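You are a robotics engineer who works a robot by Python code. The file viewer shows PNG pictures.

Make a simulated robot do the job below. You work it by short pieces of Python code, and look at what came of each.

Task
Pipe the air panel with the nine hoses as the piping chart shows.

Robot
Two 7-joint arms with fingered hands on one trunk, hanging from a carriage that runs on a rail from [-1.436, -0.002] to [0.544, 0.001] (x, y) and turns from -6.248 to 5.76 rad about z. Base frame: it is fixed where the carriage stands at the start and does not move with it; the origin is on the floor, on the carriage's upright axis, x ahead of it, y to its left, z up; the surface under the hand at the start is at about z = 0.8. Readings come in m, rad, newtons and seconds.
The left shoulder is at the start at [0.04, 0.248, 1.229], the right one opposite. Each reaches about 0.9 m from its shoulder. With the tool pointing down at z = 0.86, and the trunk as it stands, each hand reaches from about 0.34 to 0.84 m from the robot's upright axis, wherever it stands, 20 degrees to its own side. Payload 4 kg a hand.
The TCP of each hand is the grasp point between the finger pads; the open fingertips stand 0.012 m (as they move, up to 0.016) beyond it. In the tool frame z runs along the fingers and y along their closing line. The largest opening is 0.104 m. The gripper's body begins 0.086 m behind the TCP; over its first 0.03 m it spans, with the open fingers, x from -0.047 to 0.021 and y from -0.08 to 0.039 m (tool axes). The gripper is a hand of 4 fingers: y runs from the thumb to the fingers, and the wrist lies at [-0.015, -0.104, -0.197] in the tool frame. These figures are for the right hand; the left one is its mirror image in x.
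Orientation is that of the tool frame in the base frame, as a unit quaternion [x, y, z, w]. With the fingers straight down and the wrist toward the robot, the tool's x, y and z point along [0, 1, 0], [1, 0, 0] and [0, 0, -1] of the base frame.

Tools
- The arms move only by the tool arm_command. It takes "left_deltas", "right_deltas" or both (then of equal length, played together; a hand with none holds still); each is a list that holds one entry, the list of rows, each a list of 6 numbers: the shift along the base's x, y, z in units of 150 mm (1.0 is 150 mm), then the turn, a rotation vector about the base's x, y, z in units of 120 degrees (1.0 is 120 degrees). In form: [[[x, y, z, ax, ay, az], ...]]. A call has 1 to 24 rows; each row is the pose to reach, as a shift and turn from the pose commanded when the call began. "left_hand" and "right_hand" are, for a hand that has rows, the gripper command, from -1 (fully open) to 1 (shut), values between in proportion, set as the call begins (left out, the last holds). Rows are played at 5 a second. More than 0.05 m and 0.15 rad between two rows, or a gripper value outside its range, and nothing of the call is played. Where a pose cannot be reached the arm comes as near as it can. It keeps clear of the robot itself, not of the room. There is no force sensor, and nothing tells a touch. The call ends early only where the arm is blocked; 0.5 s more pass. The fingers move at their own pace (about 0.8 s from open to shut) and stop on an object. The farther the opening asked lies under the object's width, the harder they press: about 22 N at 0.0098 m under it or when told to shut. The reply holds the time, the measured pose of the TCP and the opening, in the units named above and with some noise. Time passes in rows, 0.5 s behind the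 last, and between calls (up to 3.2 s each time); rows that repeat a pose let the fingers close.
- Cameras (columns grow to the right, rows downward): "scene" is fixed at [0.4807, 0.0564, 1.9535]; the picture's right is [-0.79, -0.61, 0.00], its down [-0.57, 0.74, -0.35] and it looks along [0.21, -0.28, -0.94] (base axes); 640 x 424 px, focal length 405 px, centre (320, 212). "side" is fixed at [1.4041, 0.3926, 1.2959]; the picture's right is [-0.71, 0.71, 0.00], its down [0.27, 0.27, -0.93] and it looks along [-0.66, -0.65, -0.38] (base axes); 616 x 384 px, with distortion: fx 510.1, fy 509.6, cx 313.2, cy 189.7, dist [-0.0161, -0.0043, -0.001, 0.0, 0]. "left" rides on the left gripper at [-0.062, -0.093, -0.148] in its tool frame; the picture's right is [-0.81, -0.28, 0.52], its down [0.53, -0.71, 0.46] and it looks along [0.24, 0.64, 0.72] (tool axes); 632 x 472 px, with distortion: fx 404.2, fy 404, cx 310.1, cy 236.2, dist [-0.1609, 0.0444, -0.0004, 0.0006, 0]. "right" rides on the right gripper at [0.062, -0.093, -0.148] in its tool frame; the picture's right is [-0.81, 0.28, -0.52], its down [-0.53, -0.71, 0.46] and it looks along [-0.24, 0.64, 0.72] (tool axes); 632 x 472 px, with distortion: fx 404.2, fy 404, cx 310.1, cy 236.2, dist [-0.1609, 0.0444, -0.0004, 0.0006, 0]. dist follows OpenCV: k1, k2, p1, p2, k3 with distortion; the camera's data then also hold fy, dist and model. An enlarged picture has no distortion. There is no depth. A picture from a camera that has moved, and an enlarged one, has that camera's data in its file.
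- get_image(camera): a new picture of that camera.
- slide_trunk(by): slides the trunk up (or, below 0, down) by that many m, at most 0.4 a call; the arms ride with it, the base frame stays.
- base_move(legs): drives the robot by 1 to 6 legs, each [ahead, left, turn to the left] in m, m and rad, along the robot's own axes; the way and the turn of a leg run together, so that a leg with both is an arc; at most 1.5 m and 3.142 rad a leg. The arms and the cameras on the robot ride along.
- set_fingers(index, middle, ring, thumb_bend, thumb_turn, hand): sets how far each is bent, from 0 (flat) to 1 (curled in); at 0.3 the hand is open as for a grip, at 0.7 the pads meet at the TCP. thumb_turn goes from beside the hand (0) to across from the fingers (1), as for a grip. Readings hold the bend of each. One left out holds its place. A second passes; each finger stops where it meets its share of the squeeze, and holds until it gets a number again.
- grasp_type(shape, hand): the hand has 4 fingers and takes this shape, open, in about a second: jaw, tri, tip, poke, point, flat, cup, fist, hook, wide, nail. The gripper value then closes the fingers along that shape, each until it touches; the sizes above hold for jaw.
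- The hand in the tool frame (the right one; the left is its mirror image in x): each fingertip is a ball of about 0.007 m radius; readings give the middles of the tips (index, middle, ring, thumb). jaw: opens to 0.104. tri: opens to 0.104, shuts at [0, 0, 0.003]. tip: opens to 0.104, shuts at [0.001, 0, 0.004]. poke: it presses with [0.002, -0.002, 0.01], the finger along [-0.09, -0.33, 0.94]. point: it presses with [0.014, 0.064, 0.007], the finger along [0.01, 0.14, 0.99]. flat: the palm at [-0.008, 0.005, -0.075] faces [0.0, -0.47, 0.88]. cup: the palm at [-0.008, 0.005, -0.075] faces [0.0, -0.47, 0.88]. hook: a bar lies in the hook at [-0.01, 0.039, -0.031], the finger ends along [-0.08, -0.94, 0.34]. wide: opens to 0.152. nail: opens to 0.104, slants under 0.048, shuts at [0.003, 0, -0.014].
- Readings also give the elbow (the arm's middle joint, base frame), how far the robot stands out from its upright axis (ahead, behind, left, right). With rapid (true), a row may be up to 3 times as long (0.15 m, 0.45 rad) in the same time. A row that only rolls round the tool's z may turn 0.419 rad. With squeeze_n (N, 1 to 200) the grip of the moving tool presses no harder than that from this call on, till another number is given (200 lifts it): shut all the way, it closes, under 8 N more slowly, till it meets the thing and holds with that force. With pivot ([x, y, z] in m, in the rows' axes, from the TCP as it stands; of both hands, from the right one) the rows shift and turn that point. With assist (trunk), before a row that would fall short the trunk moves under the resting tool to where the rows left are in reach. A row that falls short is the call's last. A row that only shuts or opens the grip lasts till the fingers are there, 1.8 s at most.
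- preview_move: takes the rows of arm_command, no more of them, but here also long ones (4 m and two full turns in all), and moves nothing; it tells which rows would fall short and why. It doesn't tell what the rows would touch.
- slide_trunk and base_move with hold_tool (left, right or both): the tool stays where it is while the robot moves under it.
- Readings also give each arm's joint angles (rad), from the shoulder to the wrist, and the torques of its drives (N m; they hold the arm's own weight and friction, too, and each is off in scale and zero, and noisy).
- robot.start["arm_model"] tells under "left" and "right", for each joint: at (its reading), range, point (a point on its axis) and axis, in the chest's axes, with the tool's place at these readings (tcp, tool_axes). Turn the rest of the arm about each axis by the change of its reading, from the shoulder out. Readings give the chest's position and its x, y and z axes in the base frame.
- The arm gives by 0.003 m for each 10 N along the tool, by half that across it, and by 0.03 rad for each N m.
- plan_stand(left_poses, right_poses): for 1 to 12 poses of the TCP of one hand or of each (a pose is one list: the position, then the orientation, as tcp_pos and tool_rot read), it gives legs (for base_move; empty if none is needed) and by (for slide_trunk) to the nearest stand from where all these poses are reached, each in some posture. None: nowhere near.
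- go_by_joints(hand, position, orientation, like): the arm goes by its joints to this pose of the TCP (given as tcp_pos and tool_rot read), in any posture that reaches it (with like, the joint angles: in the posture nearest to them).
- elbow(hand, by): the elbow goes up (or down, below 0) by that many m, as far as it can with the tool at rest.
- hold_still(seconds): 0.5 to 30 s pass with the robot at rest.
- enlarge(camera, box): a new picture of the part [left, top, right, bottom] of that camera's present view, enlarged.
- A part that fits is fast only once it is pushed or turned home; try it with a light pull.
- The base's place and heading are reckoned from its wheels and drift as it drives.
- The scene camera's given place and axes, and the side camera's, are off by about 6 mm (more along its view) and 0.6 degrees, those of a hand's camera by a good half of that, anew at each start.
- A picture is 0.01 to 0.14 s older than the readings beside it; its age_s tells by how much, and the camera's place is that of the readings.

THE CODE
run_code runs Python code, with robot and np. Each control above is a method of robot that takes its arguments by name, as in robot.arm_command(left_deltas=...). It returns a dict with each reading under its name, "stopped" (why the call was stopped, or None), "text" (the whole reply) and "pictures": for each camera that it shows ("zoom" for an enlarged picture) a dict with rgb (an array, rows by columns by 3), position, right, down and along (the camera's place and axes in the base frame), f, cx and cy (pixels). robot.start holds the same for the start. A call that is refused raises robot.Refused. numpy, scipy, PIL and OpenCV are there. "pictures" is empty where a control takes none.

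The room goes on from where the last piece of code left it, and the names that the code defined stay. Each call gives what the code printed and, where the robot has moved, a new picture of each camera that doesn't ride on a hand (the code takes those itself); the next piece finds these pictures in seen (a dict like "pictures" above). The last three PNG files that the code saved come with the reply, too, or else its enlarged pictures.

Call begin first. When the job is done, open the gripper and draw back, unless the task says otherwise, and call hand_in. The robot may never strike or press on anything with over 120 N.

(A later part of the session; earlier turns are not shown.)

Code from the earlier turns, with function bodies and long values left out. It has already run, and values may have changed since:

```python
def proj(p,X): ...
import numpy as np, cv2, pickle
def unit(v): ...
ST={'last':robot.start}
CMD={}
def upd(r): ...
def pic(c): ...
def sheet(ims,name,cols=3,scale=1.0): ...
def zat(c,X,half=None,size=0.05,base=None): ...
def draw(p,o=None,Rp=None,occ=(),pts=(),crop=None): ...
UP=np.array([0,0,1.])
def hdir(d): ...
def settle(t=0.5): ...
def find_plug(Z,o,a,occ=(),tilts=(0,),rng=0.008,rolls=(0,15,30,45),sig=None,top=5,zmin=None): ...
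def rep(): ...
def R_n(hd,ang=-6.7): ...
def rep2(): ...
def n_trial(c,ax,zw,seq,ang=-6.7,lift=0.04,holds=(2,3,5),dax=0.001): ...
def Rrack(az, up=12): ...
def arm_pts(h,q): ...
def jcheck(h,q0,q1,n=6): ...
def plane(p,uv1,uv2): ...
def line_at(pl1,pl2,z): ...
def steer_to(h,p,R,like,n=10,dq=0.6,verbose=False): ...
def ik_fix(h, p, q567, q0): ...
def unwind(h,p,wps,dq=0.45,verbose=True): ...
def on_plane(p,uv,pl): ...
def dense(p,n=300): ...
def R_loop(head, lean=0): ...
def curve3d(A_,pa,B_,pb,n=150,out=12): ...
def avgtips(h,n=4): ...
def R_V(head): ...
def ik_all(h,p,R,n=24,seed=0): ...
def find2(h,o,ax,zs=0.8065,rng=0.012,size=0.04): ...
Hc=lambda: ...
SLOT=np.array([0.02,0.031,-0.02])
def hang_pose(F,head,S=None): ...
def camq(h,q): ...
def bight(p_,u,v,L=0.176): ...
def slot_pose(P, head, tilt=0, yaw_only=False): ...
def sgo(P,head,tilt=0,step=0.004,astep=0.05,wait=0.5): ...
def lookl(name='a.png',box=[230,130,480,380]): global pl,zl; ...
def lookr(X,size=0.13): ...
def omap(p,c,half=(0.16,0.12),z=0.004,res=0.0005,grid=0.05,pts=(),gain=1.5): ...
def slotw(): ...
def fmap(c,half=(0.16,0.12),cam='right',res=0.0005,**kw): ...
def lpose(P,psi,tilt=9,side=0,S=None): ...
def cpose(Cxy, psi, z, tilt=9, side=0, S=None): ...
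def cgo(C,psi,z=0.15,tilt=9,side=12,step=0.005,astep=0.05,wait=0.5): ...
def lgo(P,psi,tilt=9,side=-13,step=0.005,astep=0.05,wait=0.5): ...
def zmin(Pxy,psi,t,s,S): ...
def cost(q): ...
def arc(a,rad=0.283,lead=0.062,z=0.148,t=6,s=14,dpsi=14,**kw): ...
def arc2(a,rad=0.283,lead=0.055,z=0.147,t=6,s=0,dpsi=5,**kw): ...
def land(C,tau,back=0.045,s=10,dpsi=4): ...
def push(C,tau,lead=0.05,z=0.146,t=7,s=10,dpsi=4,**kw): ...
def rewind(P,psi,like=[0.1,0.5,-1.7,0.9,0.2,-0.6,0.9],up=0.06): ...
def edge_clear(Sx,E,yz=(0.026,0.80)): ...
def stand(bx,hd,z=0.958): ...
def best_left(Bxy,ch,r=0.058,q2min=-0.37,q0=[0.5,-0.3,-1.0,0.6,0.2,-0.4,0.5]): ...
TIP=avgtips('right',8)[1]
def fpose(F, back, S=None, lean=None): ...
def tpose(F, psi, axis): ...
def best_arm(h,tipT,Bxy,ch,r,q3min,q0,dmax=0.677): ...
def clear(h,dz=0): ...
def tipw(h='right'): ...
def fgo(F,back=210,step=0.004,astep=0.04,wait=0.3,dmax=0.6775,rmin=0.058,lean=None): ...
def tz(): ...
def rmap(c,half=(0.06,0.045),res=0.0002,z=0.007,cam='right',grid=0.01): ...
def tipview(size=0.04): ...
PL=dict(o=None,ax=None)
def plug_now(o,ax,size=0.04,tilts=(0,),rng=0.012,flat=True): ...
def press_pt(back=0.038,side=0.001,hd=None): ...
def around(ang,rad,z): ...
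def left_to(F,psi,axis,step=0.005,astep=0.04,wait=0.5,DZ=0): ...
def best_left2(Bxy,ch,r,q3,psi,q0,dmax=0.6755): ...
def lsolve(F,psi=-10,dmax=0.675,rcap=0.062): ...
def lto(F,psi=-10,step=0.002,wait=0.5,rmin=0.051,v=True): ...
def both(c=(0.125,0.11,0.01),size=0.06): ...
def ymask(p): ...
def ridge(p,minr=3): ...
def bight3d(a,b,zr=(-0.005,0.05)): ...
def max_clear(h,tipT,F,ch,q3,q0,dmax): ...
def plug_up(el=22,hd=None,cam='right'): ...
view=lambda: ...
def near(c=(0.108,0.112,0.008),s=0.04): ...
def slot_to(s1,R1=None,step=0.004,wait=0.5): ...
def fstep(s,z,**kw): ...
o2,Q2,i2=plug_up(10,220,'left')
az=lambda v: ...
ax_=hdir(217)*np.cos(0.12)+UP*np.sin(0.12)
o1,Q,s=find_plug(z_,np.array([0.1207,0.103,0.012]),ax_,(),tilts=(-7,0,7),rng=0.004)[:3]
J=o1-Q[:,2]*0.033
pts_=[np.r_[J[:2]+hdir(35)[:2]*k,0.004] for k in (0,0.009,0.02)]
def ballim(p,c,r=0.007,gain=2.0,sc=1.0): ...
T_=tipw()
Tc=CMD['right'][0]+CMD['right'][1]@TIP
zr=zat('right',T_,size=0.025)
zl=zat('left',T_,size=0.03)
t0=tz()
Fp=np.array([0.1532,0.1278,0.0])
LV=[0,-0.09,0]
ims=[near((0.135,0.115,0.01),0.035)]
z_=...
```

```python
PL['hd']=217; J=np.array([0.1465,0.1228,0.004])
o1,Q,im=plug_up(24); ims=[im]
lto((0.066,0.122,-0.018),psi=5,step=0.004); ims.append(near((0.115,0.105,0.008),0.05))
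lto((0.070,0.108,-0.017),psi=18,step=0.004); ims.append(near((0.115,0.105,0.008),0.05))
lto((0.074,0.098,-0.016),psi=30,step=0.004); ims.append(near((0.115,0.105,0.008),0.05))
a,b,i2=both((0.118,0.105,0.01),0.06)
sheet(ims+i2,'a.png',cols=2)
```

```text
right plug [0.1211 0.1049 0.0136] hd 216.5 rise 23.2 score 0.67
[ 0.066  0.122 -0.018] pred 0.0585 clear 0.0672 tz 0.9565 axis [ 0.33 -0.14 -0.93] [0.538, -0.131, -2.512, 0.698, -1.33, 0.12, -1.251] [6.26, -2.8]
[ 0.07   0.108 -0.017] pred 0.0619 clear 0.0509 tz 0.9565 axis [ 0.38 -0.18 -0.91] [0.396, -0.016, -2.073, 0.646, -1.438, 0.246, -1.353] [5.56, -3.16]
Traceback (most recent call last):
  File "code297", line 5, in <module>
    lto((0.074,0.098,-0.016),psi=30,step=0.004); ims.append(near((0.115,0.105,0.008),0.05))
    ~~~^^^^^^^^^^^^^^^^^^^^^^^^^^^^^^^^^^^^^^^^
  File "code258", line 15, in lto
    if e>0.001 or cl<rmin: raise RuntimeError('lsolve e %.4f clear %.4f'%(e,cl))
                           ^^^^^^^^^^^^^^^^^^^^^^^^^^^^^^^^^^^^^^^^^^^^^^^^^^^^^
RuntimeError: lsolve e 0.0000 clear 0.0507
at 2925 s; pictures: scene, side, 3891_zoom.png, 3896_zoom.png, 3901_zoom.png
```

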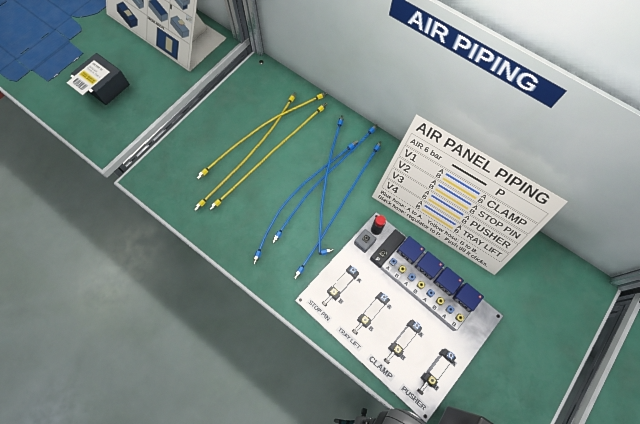

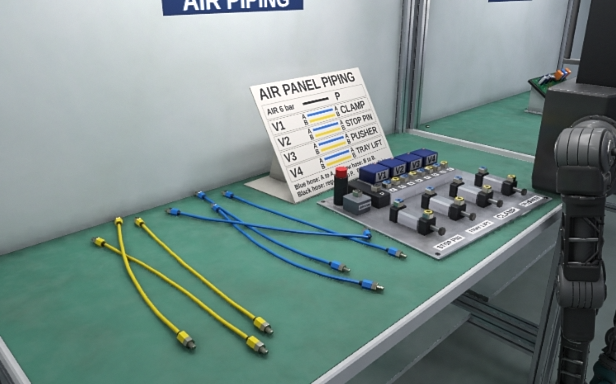

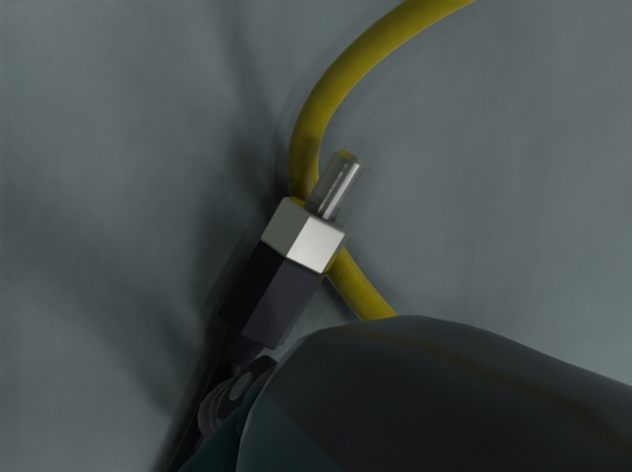

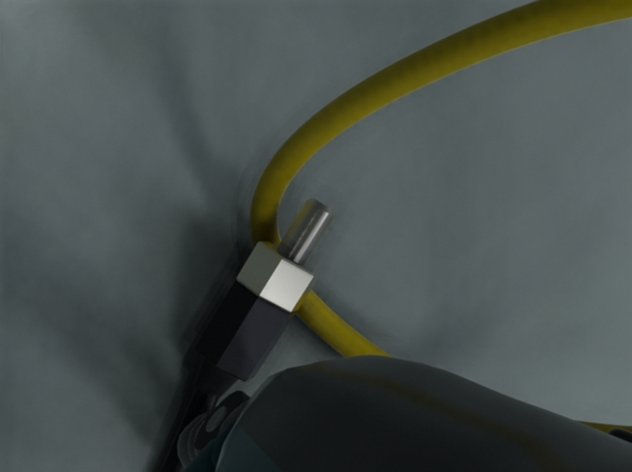

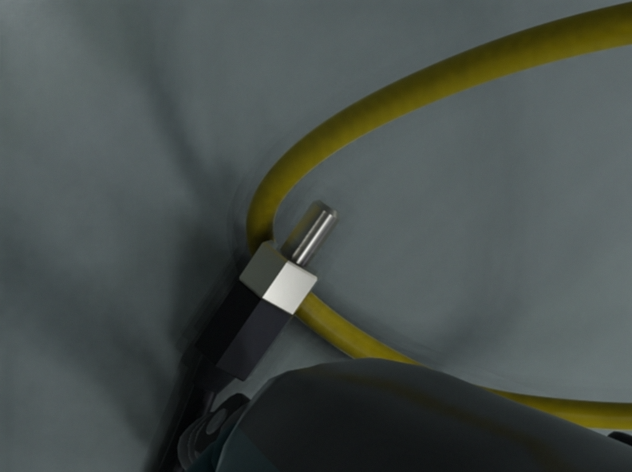

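```python
r=upd(robot.elbow(hand='left',by=0.012)); settle(); print(r['left_joint angles'],clear('left'),tz())
a,b,i2=both((0.118,0.105,0.01),0.05)
o1,Q,im=plug_up(24)
Pb=bight3d(a,b); print(np.round(Pb[::2],4))
sheet([np.clip(i*1.5,0,255) for i in i2]+[im,pic('left')],'a.png',cols=2)
```

```text
[0.457, -0.054, -2.281, 0.649, -1.152, 0.18, -1.431] 0.0565 0.9564999999999999
right plug [0.1208 0.1039 0.0163] hd 212.2 rise 25.3 score 0.81
[[ 0.0826  0.0905  0.0485]
 [ 0.0644  0.091  -0.001 ]
 [ 0.0645  0.091   0.001 ]
 [ 0.0642  0.0914  0.0055]
 [ 0.0638  0.0918  0.011 ]
 [ 0.0636  0.0919  0.014 ]
 [ 0.0635  0.0921  0.017 ]
 [ 0.0634  0.0924  0.0205]
 [ 0.0466  0.0952  0.034 ]
 [ 0.0497  0.0962  0.022 ]
 [ 0.0495  0.0966  0.025 ]
 [ 0.0489  0.0973  0.027 ]
 [ 0.0461  0.0974  0.0325]
 [ 0.0475  0.098   0.0295]
 [ 0.0473  0.0984  0.0315]
 [ 0.1165  0.115   0.0075]
 [ 0.1169  0.1174  0.001 ]
 [ 0.116   0.1177  0.0045]
 [ 0.1147  0.1208  0.005 ]
 [ 0.113   0.1241  0.005 ]
 [ 0.1115  0.127   0.0055]
 [ 0.11    0.13    0.006 ]
 [ 0.1091  0.1312  0.008 ]
 [ 0.1077  0.1331  0.009 ]
 [ 0.1069  0.1344  0.0105]
 [ 0.1061  0.1358  0.012 ]
 [ 0.0939  0.1531  0.0245]
 [ 0.0927  0.1546  0.0255]
 [ 0.0918  0.1557  0.027 ]
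 [ 0.0901  0.1574  0.027 ]
 [ 0.0896  0.1583  0.029 ]
 [ 0.0883  0.1595  0.03  ]
 [ 0.0871  0.1608  0.031 ]
 [ 0.0863  0.162   0.0325]
 [ 0.0858  0.1626  0.0345]
 [ 0.085   0.1633  0.0365]
 [ 0.0843  0.1639  0.038 ]
 [ 0.0834  0.1645  0.04  ]]
at 2926 s; pictures: scene, side, a.png
```

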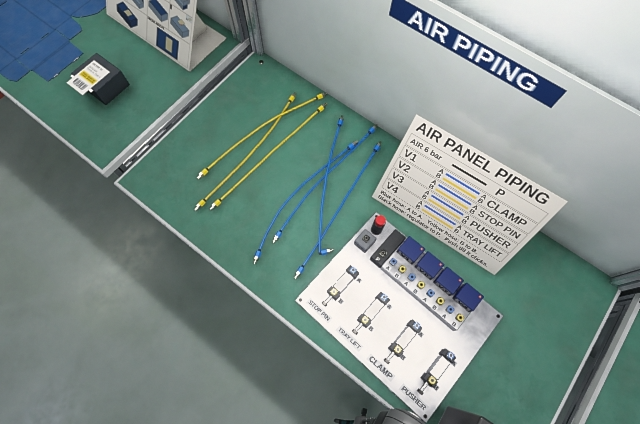

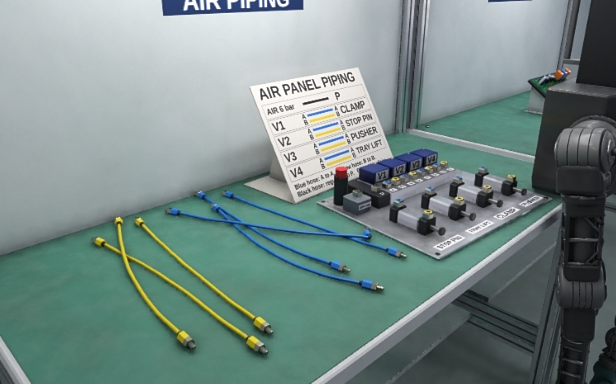

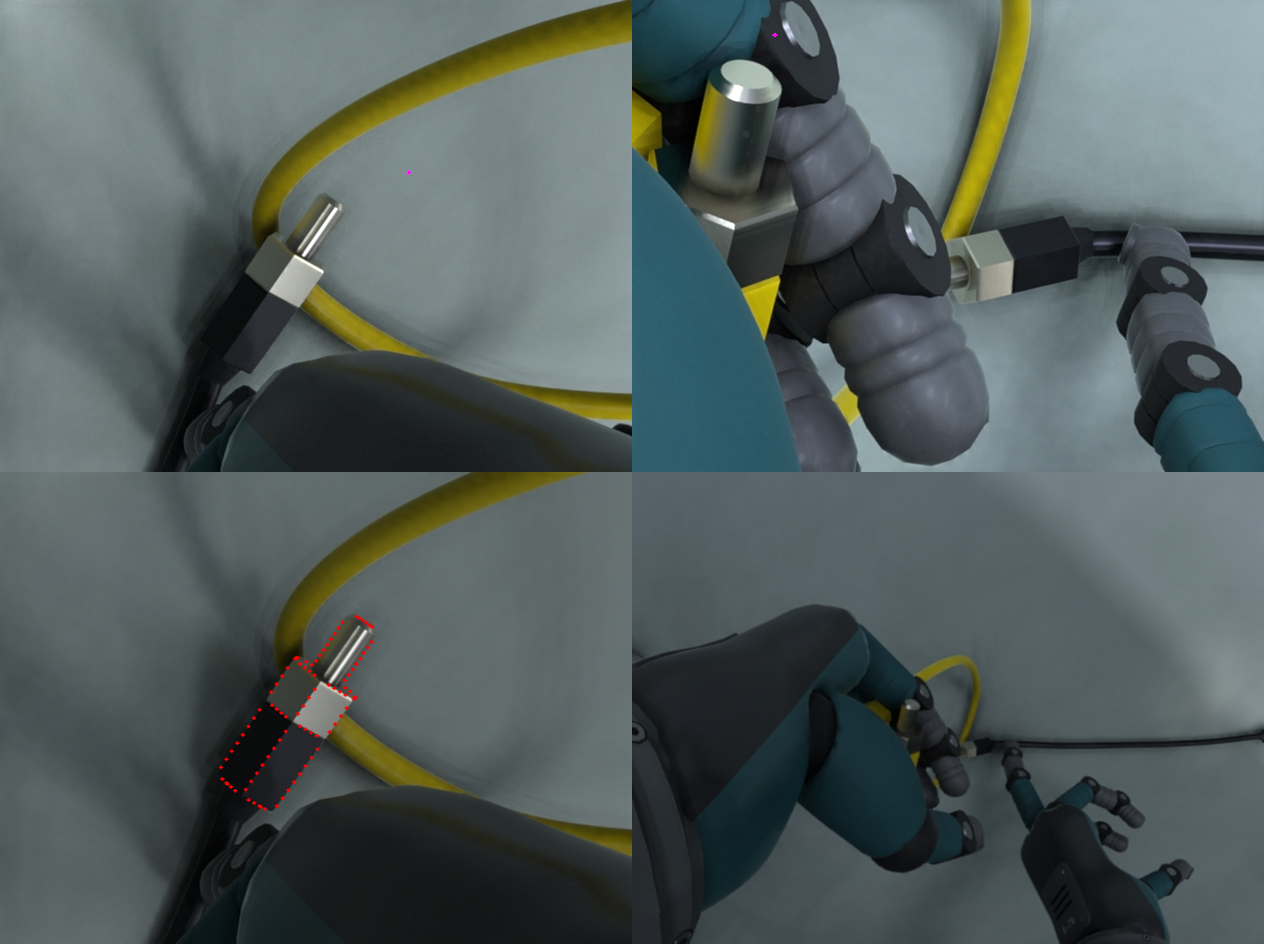

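```python
def bmap(c=(0.125,0.108),z=0.003,half=(0.035,0.028),pts=()):
    zz=zat('right',[c[0],c[1],z],size=max(half)*1.1); return omap(zz,c,half,z=z,res=0.000125,grid=0.01,pts=pts)
s0=CMD['left'][0]+CMD['left'][1]@SLOT; print(s0)
ims=[bmap(pts=[o1])]
for d_ in [(0.012,0.003,0.006),(0.020,0.005,0.008),(0.027,0.007,0.008)]:
    slot_to(s0+d_); ims.append(bmap(pts=[o1]))
    if clear('left')<0.051: break
sheet(ims,'a.png',cols=2)
```

```text
[0.0236 0.1467 0.1457]
slot [0.0352 0.144  0.1519] clear 0.0589 0.9564999999999999 [0.469, -0.066, -2.272, 0.667, -1.278, 0.19, -1.299] [6.02, -3.28]
slot [0.0437 0.1476 0.1543] clear 0.0568 0.9564999999999999 [0.454, -0.068, -2.211, 0.661, -1.388, 0.218, -1.243] [6.24, -3.0]
slot [0.048  0.1495 0.1542] clear 0.0527 0.9564999999999999 [0.415, -0.075, -2.112, 0.621, -1.457, 0.258, -1.272] [6.15, -4.06]
at 2931 s; pictures: scene, side, a.png
```

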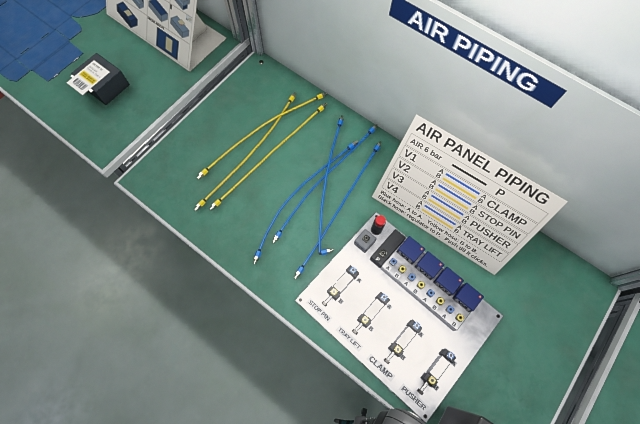

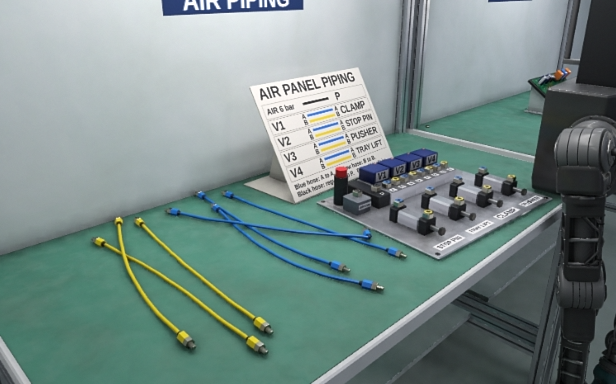

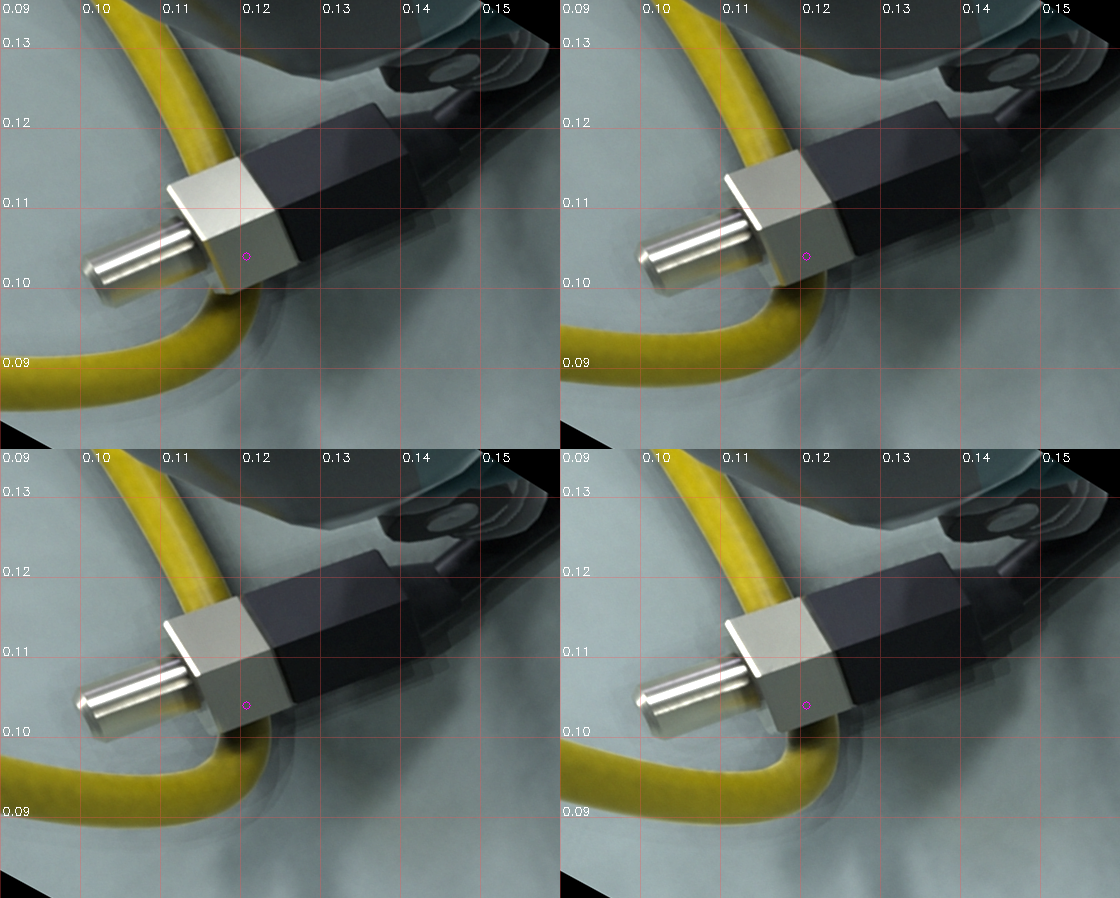

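```python
ims=[]
for k in (0.007,0.014):
    r=fgo(Fp+hdir(40)*k+hdir(-50)*0.0005+UP*0.012,203,step=0.002,lean=LV,dmax=0.679); print(np.round(tipw(),4),clear('right'),tz(),r['right_joint angles'],r['right_joint torques'][:2]); ims.append(bmap((0.135,0.115)))
J=J+hdir(40)*0.014; o1,Q,im=plug_up(24,215); ims+=[im,np.clip(zat('left',J,size=0.04)['rgb']*1.5,0,255)]
sheet(ims,'a.png',cols=2)
```

```text
[0.1585 0.1322 0.0118] 0.0529 0.9564999999999999 [0.188, 0.089, -1.984, 0.33, 0.325, -0.342, -0.25] [3.23, -0.9]
[0.1652 0.1366 0.0127] 0.0545 0.9564999999999999 [0.197, 0.103, -1.983, 0.349, 0.314, -0.356, -0.241] [3.01, -0.87]
right plug [0.1335 0.1096 0.0188] hd 215.7 rise 47.6 score 0.33
at 2936 s; pictures: scene, side, a.png
```

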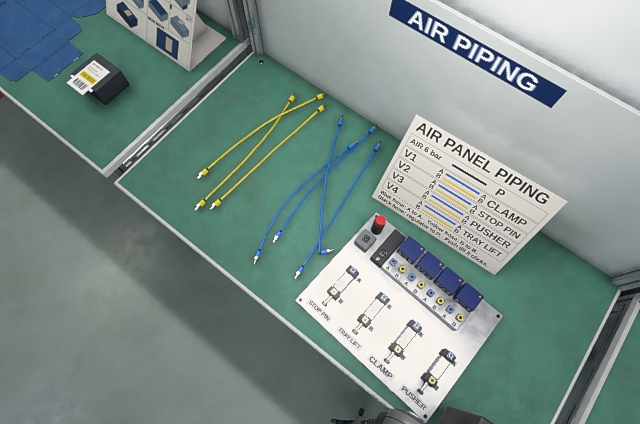

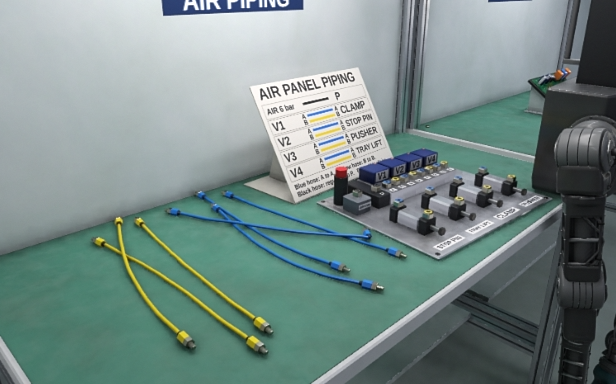

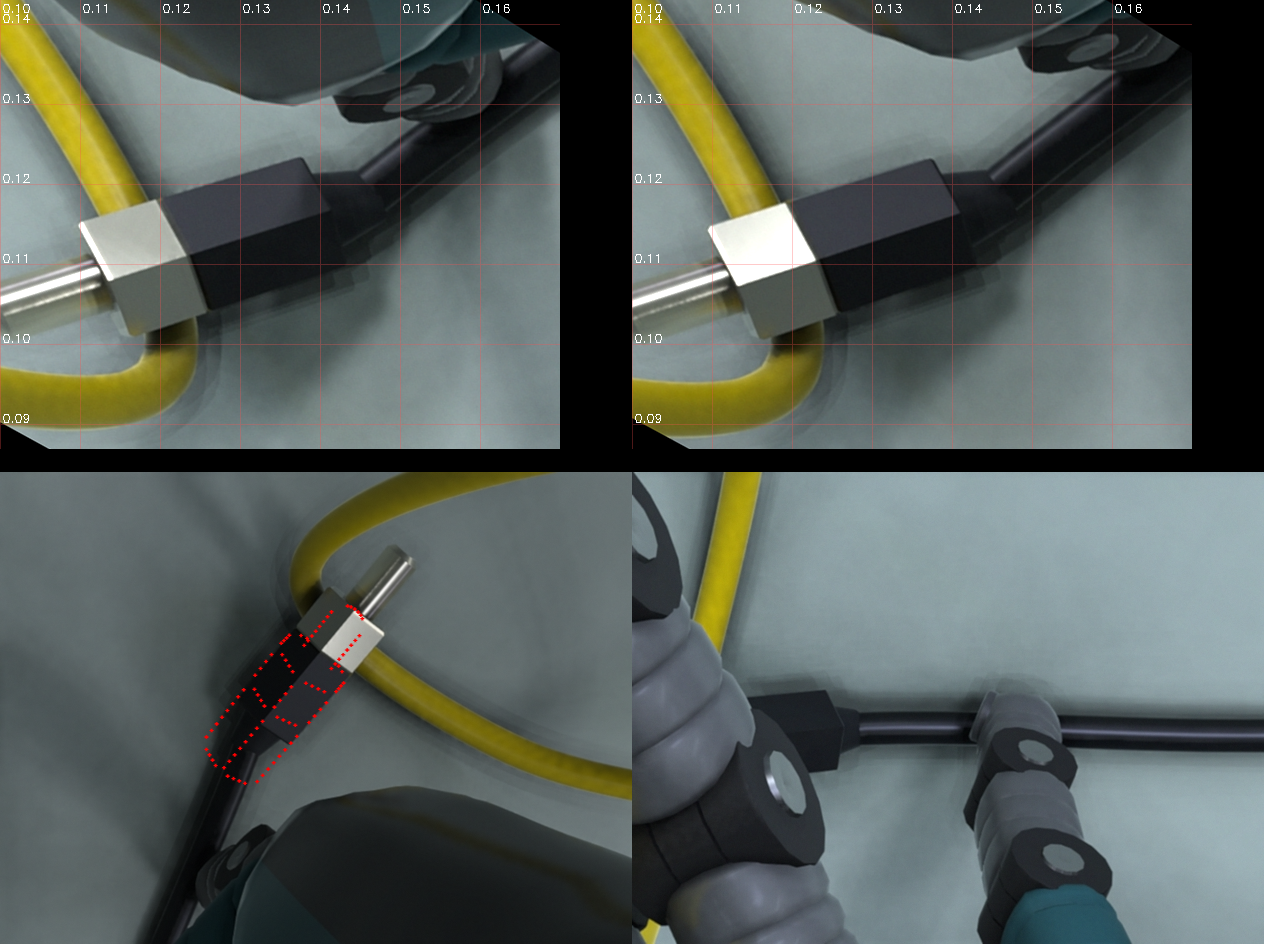

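```python
F0=CMD['right'][0]+CMD['right'][1]@TIP
r=fgo(np.r_[F0[:2],0.019],203,step=0.002,lean=LV,dmax=0.679,wait=0.6); print(np.round(tipw(),4),clear('right'),tz())
J=np.array([0.1465,0.119,0.004]); o1,Q,im=plug_up(14,207); print('J',o1-Q[:,2]*0.033,'rear',o1-Q[:,2]*0.026, 'roll',np.round(Q[:,0],2),np.round(Q[:,1],2))
sheet([np.clip(im*1.5,0,255),bmap((0.13,0.112),pts=[o1,o1-Q[:,2]*0.026]),np.clip(zat('left',J,size=0.04)['rgb']*1.5,0,255)],'a.png',cols=2)
```

```text
[0.165  0.1365 0.0201] 0.0612 0.9564999999999999
right plug [0.1148 0.1164 0.0138] hd 187.9 rise 11.9 score 0.41
J [0.1468 0.1209 0.007 ] rear [0.14   0.1199 0.0085] roll [-0.16  0.98 -0.13] [-0.18 -0.16 -0.97]
at 2938 s; pictures: scene, side, a.png
```

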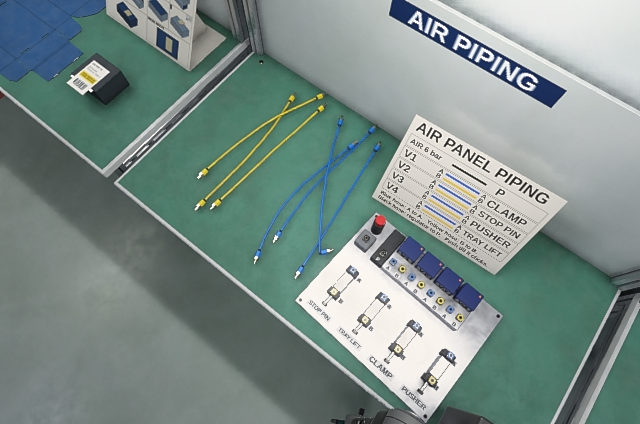

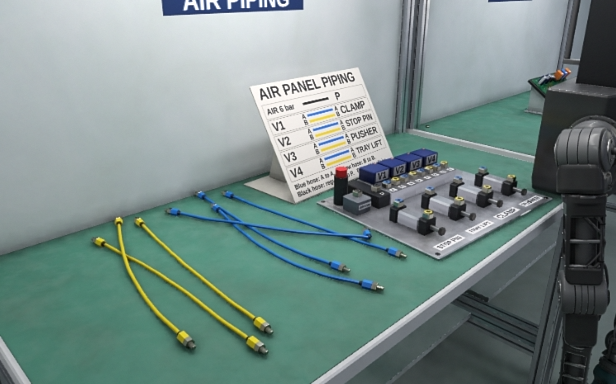

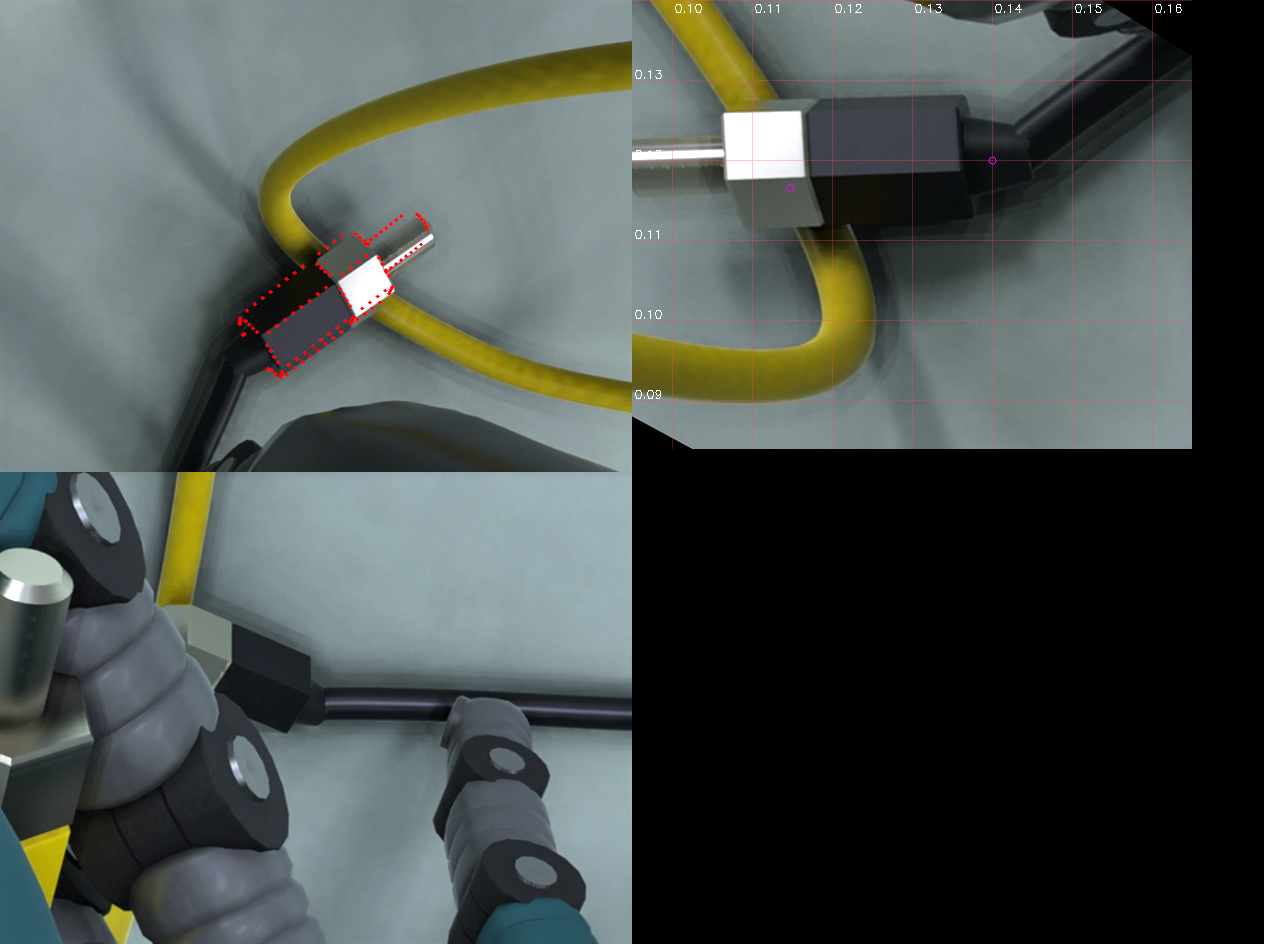

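```python
def pfit(o,hd,el,rng=0.004,tilts=(-8,0,8),size=0.04,dh=(0,)):
    best=None; z=zat('right',np.array(o)-hdir(hd)*0.008,size=size)
    for d in dh:
        a_=hdir(hd+d)*np.cos(np.radians(el))+UP*np.sin(np.radians(el))
        o0=np.array(o)-hdir(hd)*0.02+hdir(hd+d)*0.02
        res_=find_plug(z,o0,a_,(),tilts=tilts,rng=rng,rolls=(0,20,40),top=4)[:3]
        if best is None or res_[2]>best[2]: best=res_
    o1,Q,s=best; a_=Q[:,2]; off=CMD['right'][0]+CMD['right'][1]@TIP-tipw()
    PL.update(o=o1,ax=a_,hd=az(a_)%360,el=np.degrees(np.arcsin(a_[2])),off=off)
    print('plug',np.round(o1,4),'hd',round(PL['hd'],1),'rise',round(PL['el'],1),'score',round(s,2),'rear',np.round(o1-a_*0.026,4),'tip',np.round(tipw(),4),'off',np.round(off,4))
    return np.clip(draw(z,o1,Q)*1.5,0,255)
ims=[pfit((0.1148,0.118,0.0135),184,11)]
fgo(np.array([0.154,0.1215,0.024]),190,step=0.004,lean=LV,dmax=0.679,wait=0.5); print(clear('right'),tz(),ST['last']['right_joint angles'])
ims.append(pfit(PL['o'],PL['hd'],PL['el']))
ims.append(np.clip(zat('left',(0.14,0.12,0.01),size=0.04)['rgb']*1.5,0,255))
sheet(ims,'a.png',cols=2)
```

```text
plug [0.1137 0.118  0.0123] hd 184.8 rise 15.1 score 0.6 rear [0.1387 0.1201 0.0055] tip [0.165  0.1365 0.0201] off [-0.0007 -0.     -0.0011]
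0.0627 0.9564999999999999 [0.232, 0.22, -1.967, 0.614, 0.339, -0.485, -0.047]
plug [0.1143 0.1184 0.0119] hd 184.0 rise 12.9 score 0.6 rear [0.1396 0.1202 0.0061] tip [0.1564 0.1204 0.0257] off [-0.0024  0.0011 -0.0017]
at 2941 s; pictures: scene, side, a.png
```

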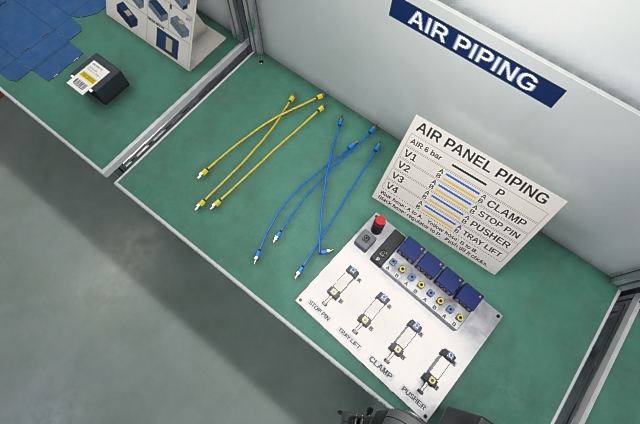

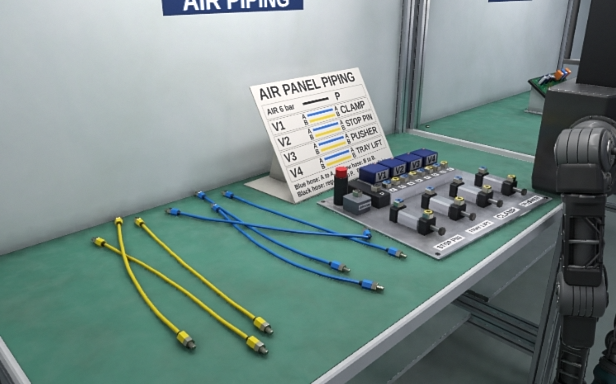

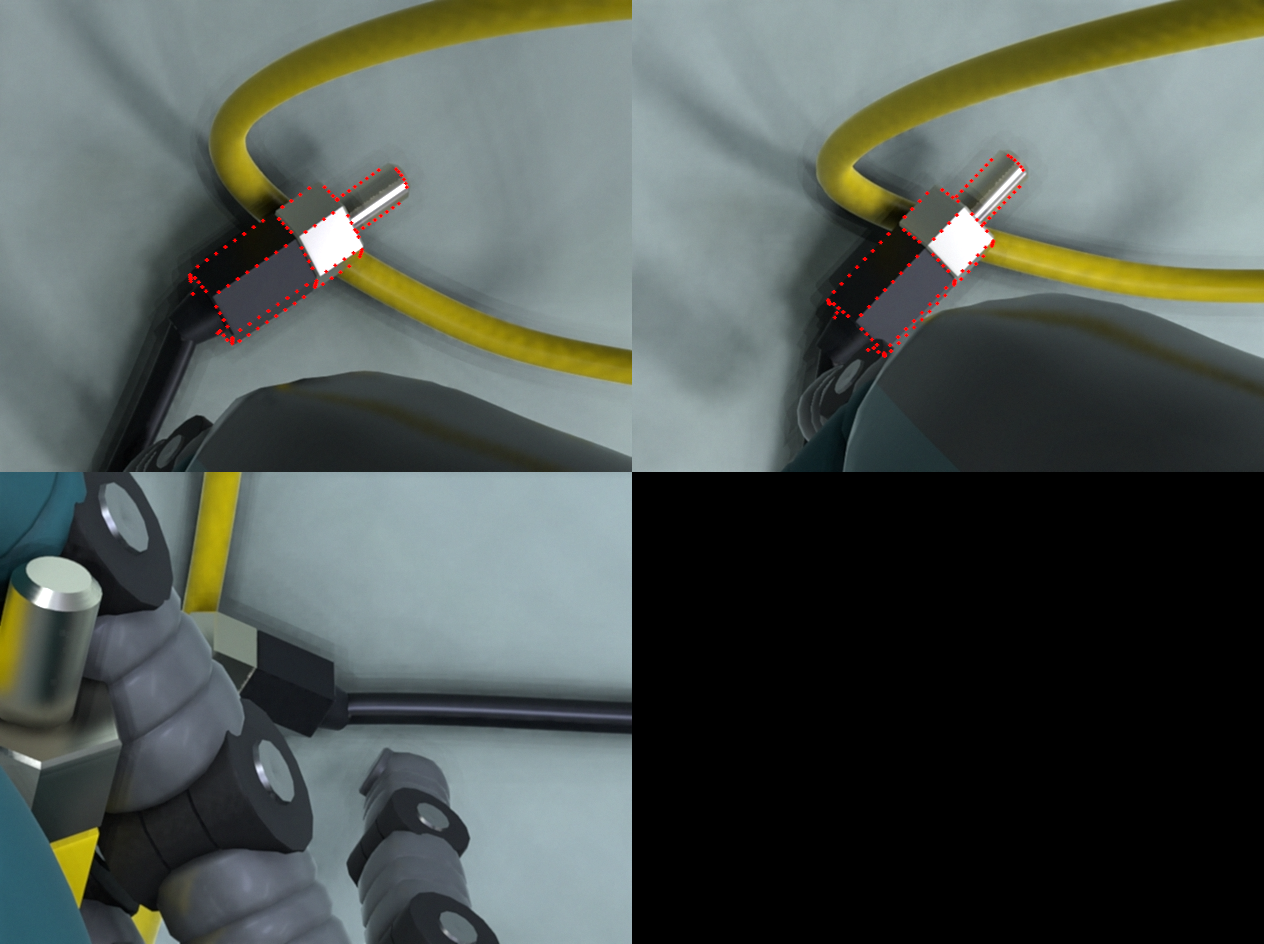

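```python
RC=np.array([0.1376,0.1207,0]); U1=hdir(186); ims=[]
def pstep(s,z,side=0.0,back=190):
    r=fgo(RC+U1*s+hdir(276)*side+UP*z,back,step=0.002,lean=LV,dmax=0.679,wait=0.4); print(s,np.round(tipw(),4),clear('right'),tz(),r['right_joint angles'][3],r['right_joint torques'][:2]); ims.append(near((0.12,0.118,0.008),0.035))
    if clear('right')<0.049 or tz()<t0-0.0015: raise RuntimeError('clear')
pstep(-0.013,0.016); pstep(-0.006,0.016); pstep(-0.002,0.016); 
ims.append(np.clip(zat('left',(0.13,0.12,0.01),size=0.04)['rgb']*1.5,0,255))
sheet(ims,'a.png',cols=2)
```

```text
Traceback (most recent call last):
  File "code303", line 5, in <module>
    pstep(-0.013,0.016); pstep(-0.006,0.016); pstep(-0.002,0.016);
    ~~~~~^^^^^^^^^^^^^^
  File "code303", line 3, in pstep
    r=fgo(RC+U1*s+hdir(276)*side+UP*z,back,step=0.002,lean=LV,dmax=0.679,wait=0.4); print(s,np.round(tipw(),4),clear('right'),tz(),r['right_joint angles'][3],r['right_joint torques'][:2]); ims.append(near((0.12,0.118,0.008),0.035))
  File "code241", line 8, in fgo
    if wait: settle(wait)
             ~~~~~~^^^^^^
  File "code20", line 2, in settle
    def settle(t=0.5): return upd(robot.hold_still(seconds=t))
                                  ~~~~~~~~~~~~~~~~^^^^^^^^^^^
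Refused: 0.4 is not a number from 0.5 to 30
at 2942 s; pictures: scene, side
```

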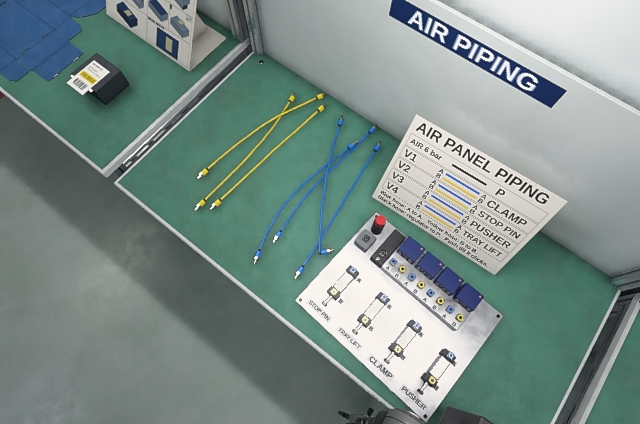

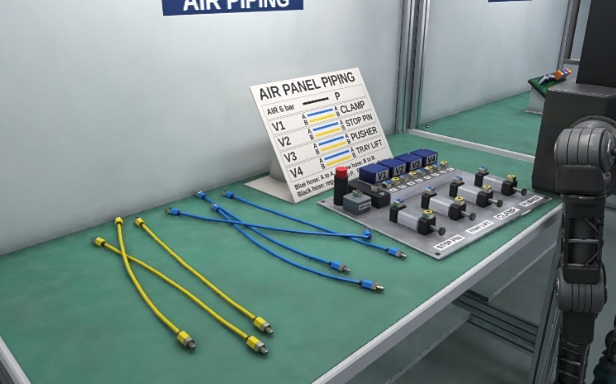

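```python
def settle(t=0.5): return upd(robot.hold_still(seconds=max(t,0.5)))
ims=[near((0.12,0.118,0.008),0.035)]
pstep(-0.006,0.016); pstep(-0.002,0.016)
ims.append(np.clip(zat('left',(0.13,0.12,0.01),size=0.04)['rgb']*1.5,0,255))
sheet(ims,'a.png',cols=2)
```

```text
-0.006 [0.1452 0.1202 0.0172] 0.0564 0.9564999999999999 0.463 [2.64, -1.19]
-0.002 [0.1385 0.1198 0.017 ] 0.056 0.9564999999999999 0.456 [3.18, -2.65]
at 2946 s; pictures: scene, side, a.png
```

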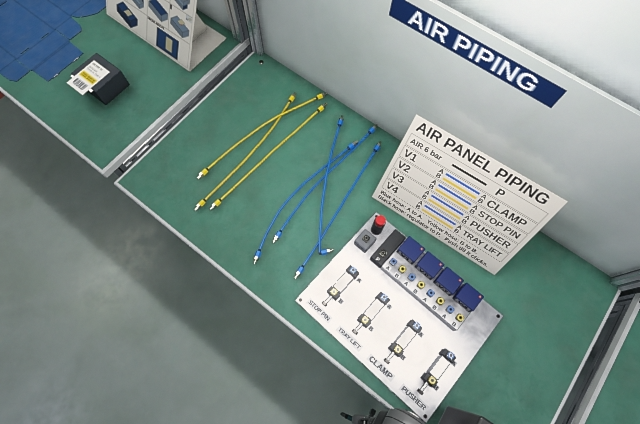

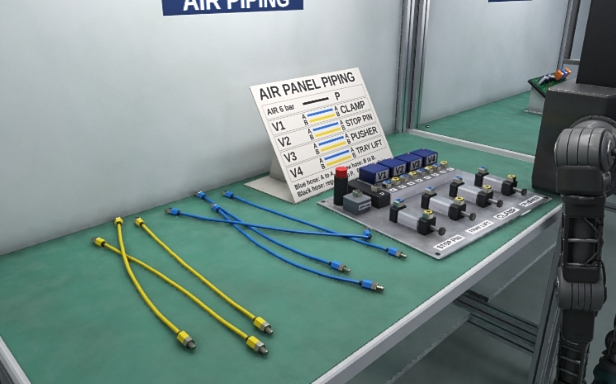

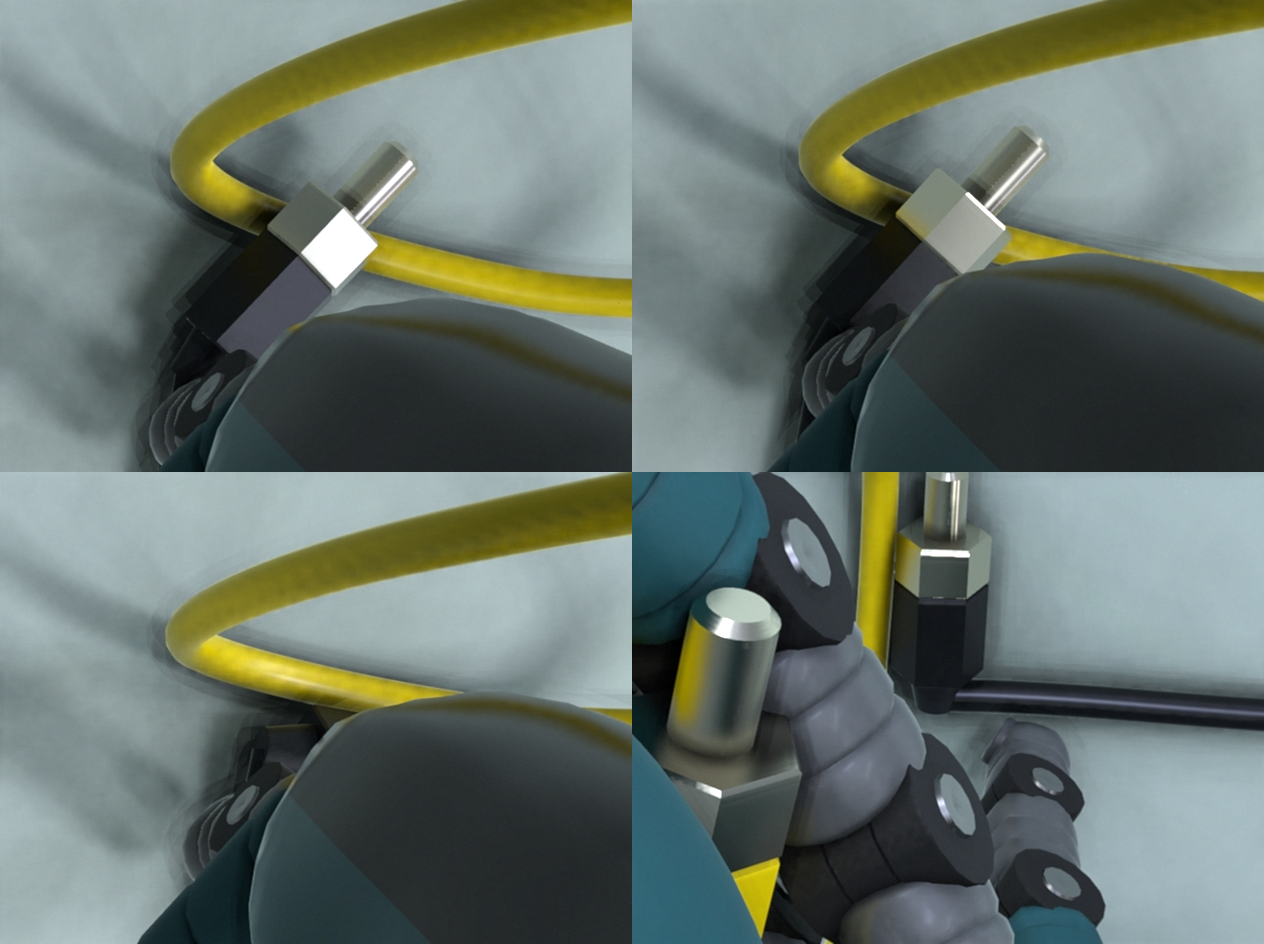

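```python
fgo(np.array([0.16,0.165,0.04]),203,step=0.006,lean=LV,dmax=0.679,wait=0.5); print(clear('right'),tz(),ST['last']['right_joint angles'])
sheet([bmap((0.125,0.125),z=0.007,half=(0.045,0.035)),pic('right')],'a.png')
```

```text
0.0742 0.9564999999999999 [0.321, 0.291, -2.005, 0.756, 0.215, -0.539, -0.122]
at 2950 s; pictures: scene, side, a.png
```

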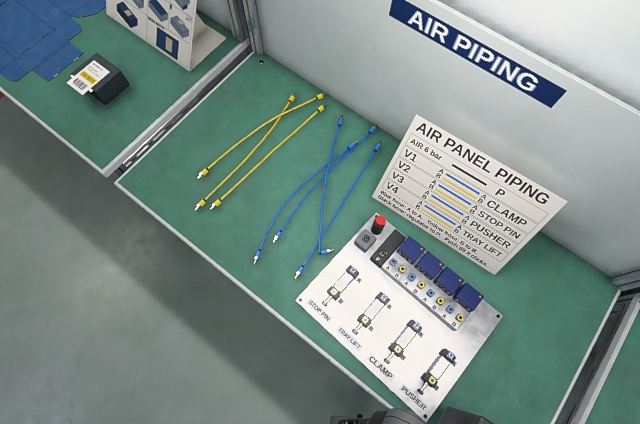

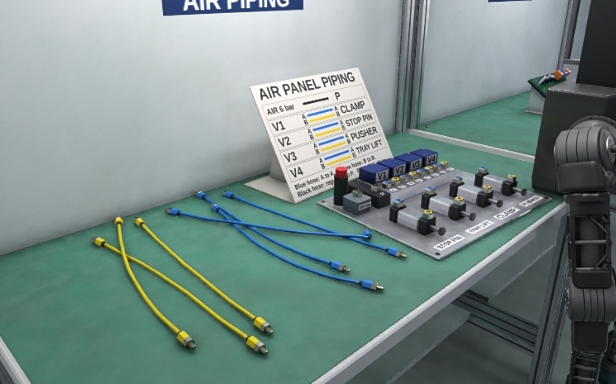

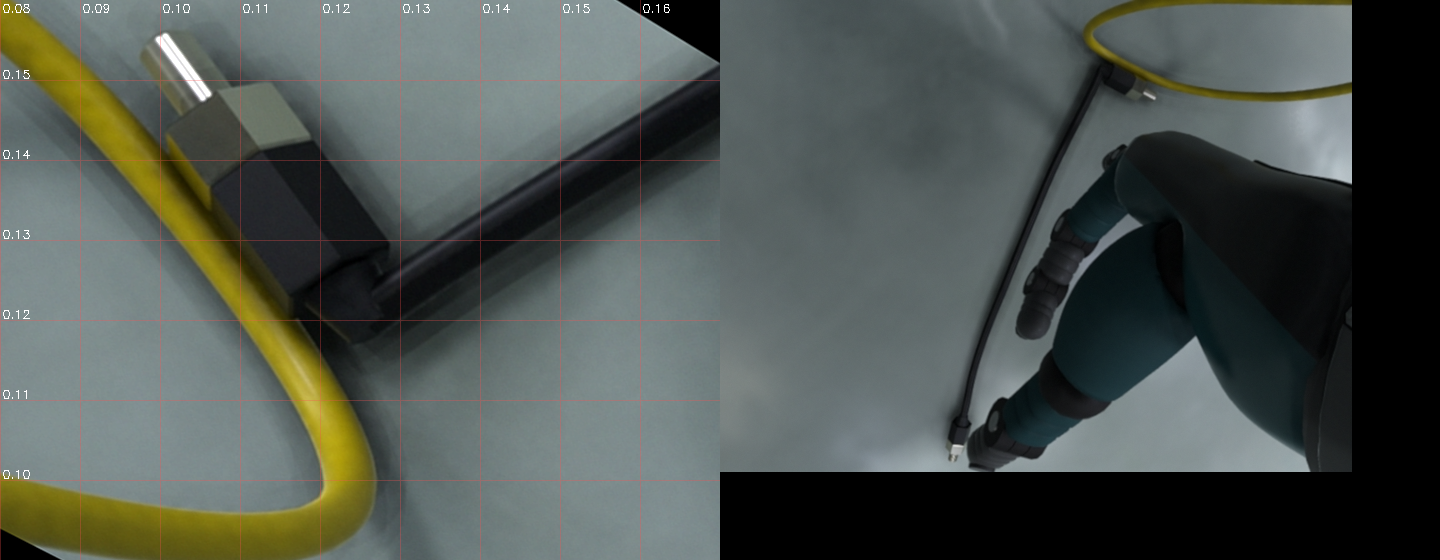

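```python
s0=CMD['left'][0]+CMD['left'][1]@SLOT; print(s0)
slot_to(s0+[-0.015,0,0.012],step=0.005); slot_to(s0+[-0.04,0.0,0.022],step=0.006)
if clear('left')<0.06: upd(robot.elbow(hand='left',by=0.015)); print(clear('left'),ST['last']['left_joint angles'])
ims=[pfit((0.107,0.147,0.007),125,0,tilts=(0,))]
J=PL['o']-PL['ax']*0.033+PL['off']; hd=PL['hd']; print(J,hd)
def arcpt(a_,z,r_=0.030): return np.r_[J[:2]+hdir(a_)[:2]*r_,z]
fgo(arcpt(hd-38,0.03),203,step=0.005,lean=LV,dmax=0.679,wait=0)
fgo(arcpt(hd-38,0.015),203,step=0.004,lean=LV,dmax=0.679,wait=0.5); print(tipw(),clear('right'),tz())
ims.append(near((0.11,0.13,0.008),0.045))
sheet(ims,'a.png')
```

```text
[0.0506 0.1537 0.1537]
slot [0.0345 0.1509 0.1653] clear 0.0572 0.9564999999999999 [0.452, 0.024, -2.07, 0.784, -1.693, 0.274, -1.07] [6.52, -2.28]
slot [0.0105 0.1492 0.1758] clear 0.0606 0.9564999999999999 [0.476, 0.136, -2.03, 0.935, -1.874, 0.293, -0.934] [6.79, -1.76]
plug [0.1079 0.1459 0.0062] hd 124.9 rise -0.5 score 0.69 rear [0.1228 0.1245 0.0065] tip [0.1596 0.1648 0.0419] off [ 0.0004  0.0002 -0.0019]
[0.1271 0.119  0.0046] 124.9
raised by 0.001
[0.1302 0.1496 0.0163] 0.0577 0.9564999999999999
at 2960 s; pictures: scene, side, a.png
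```

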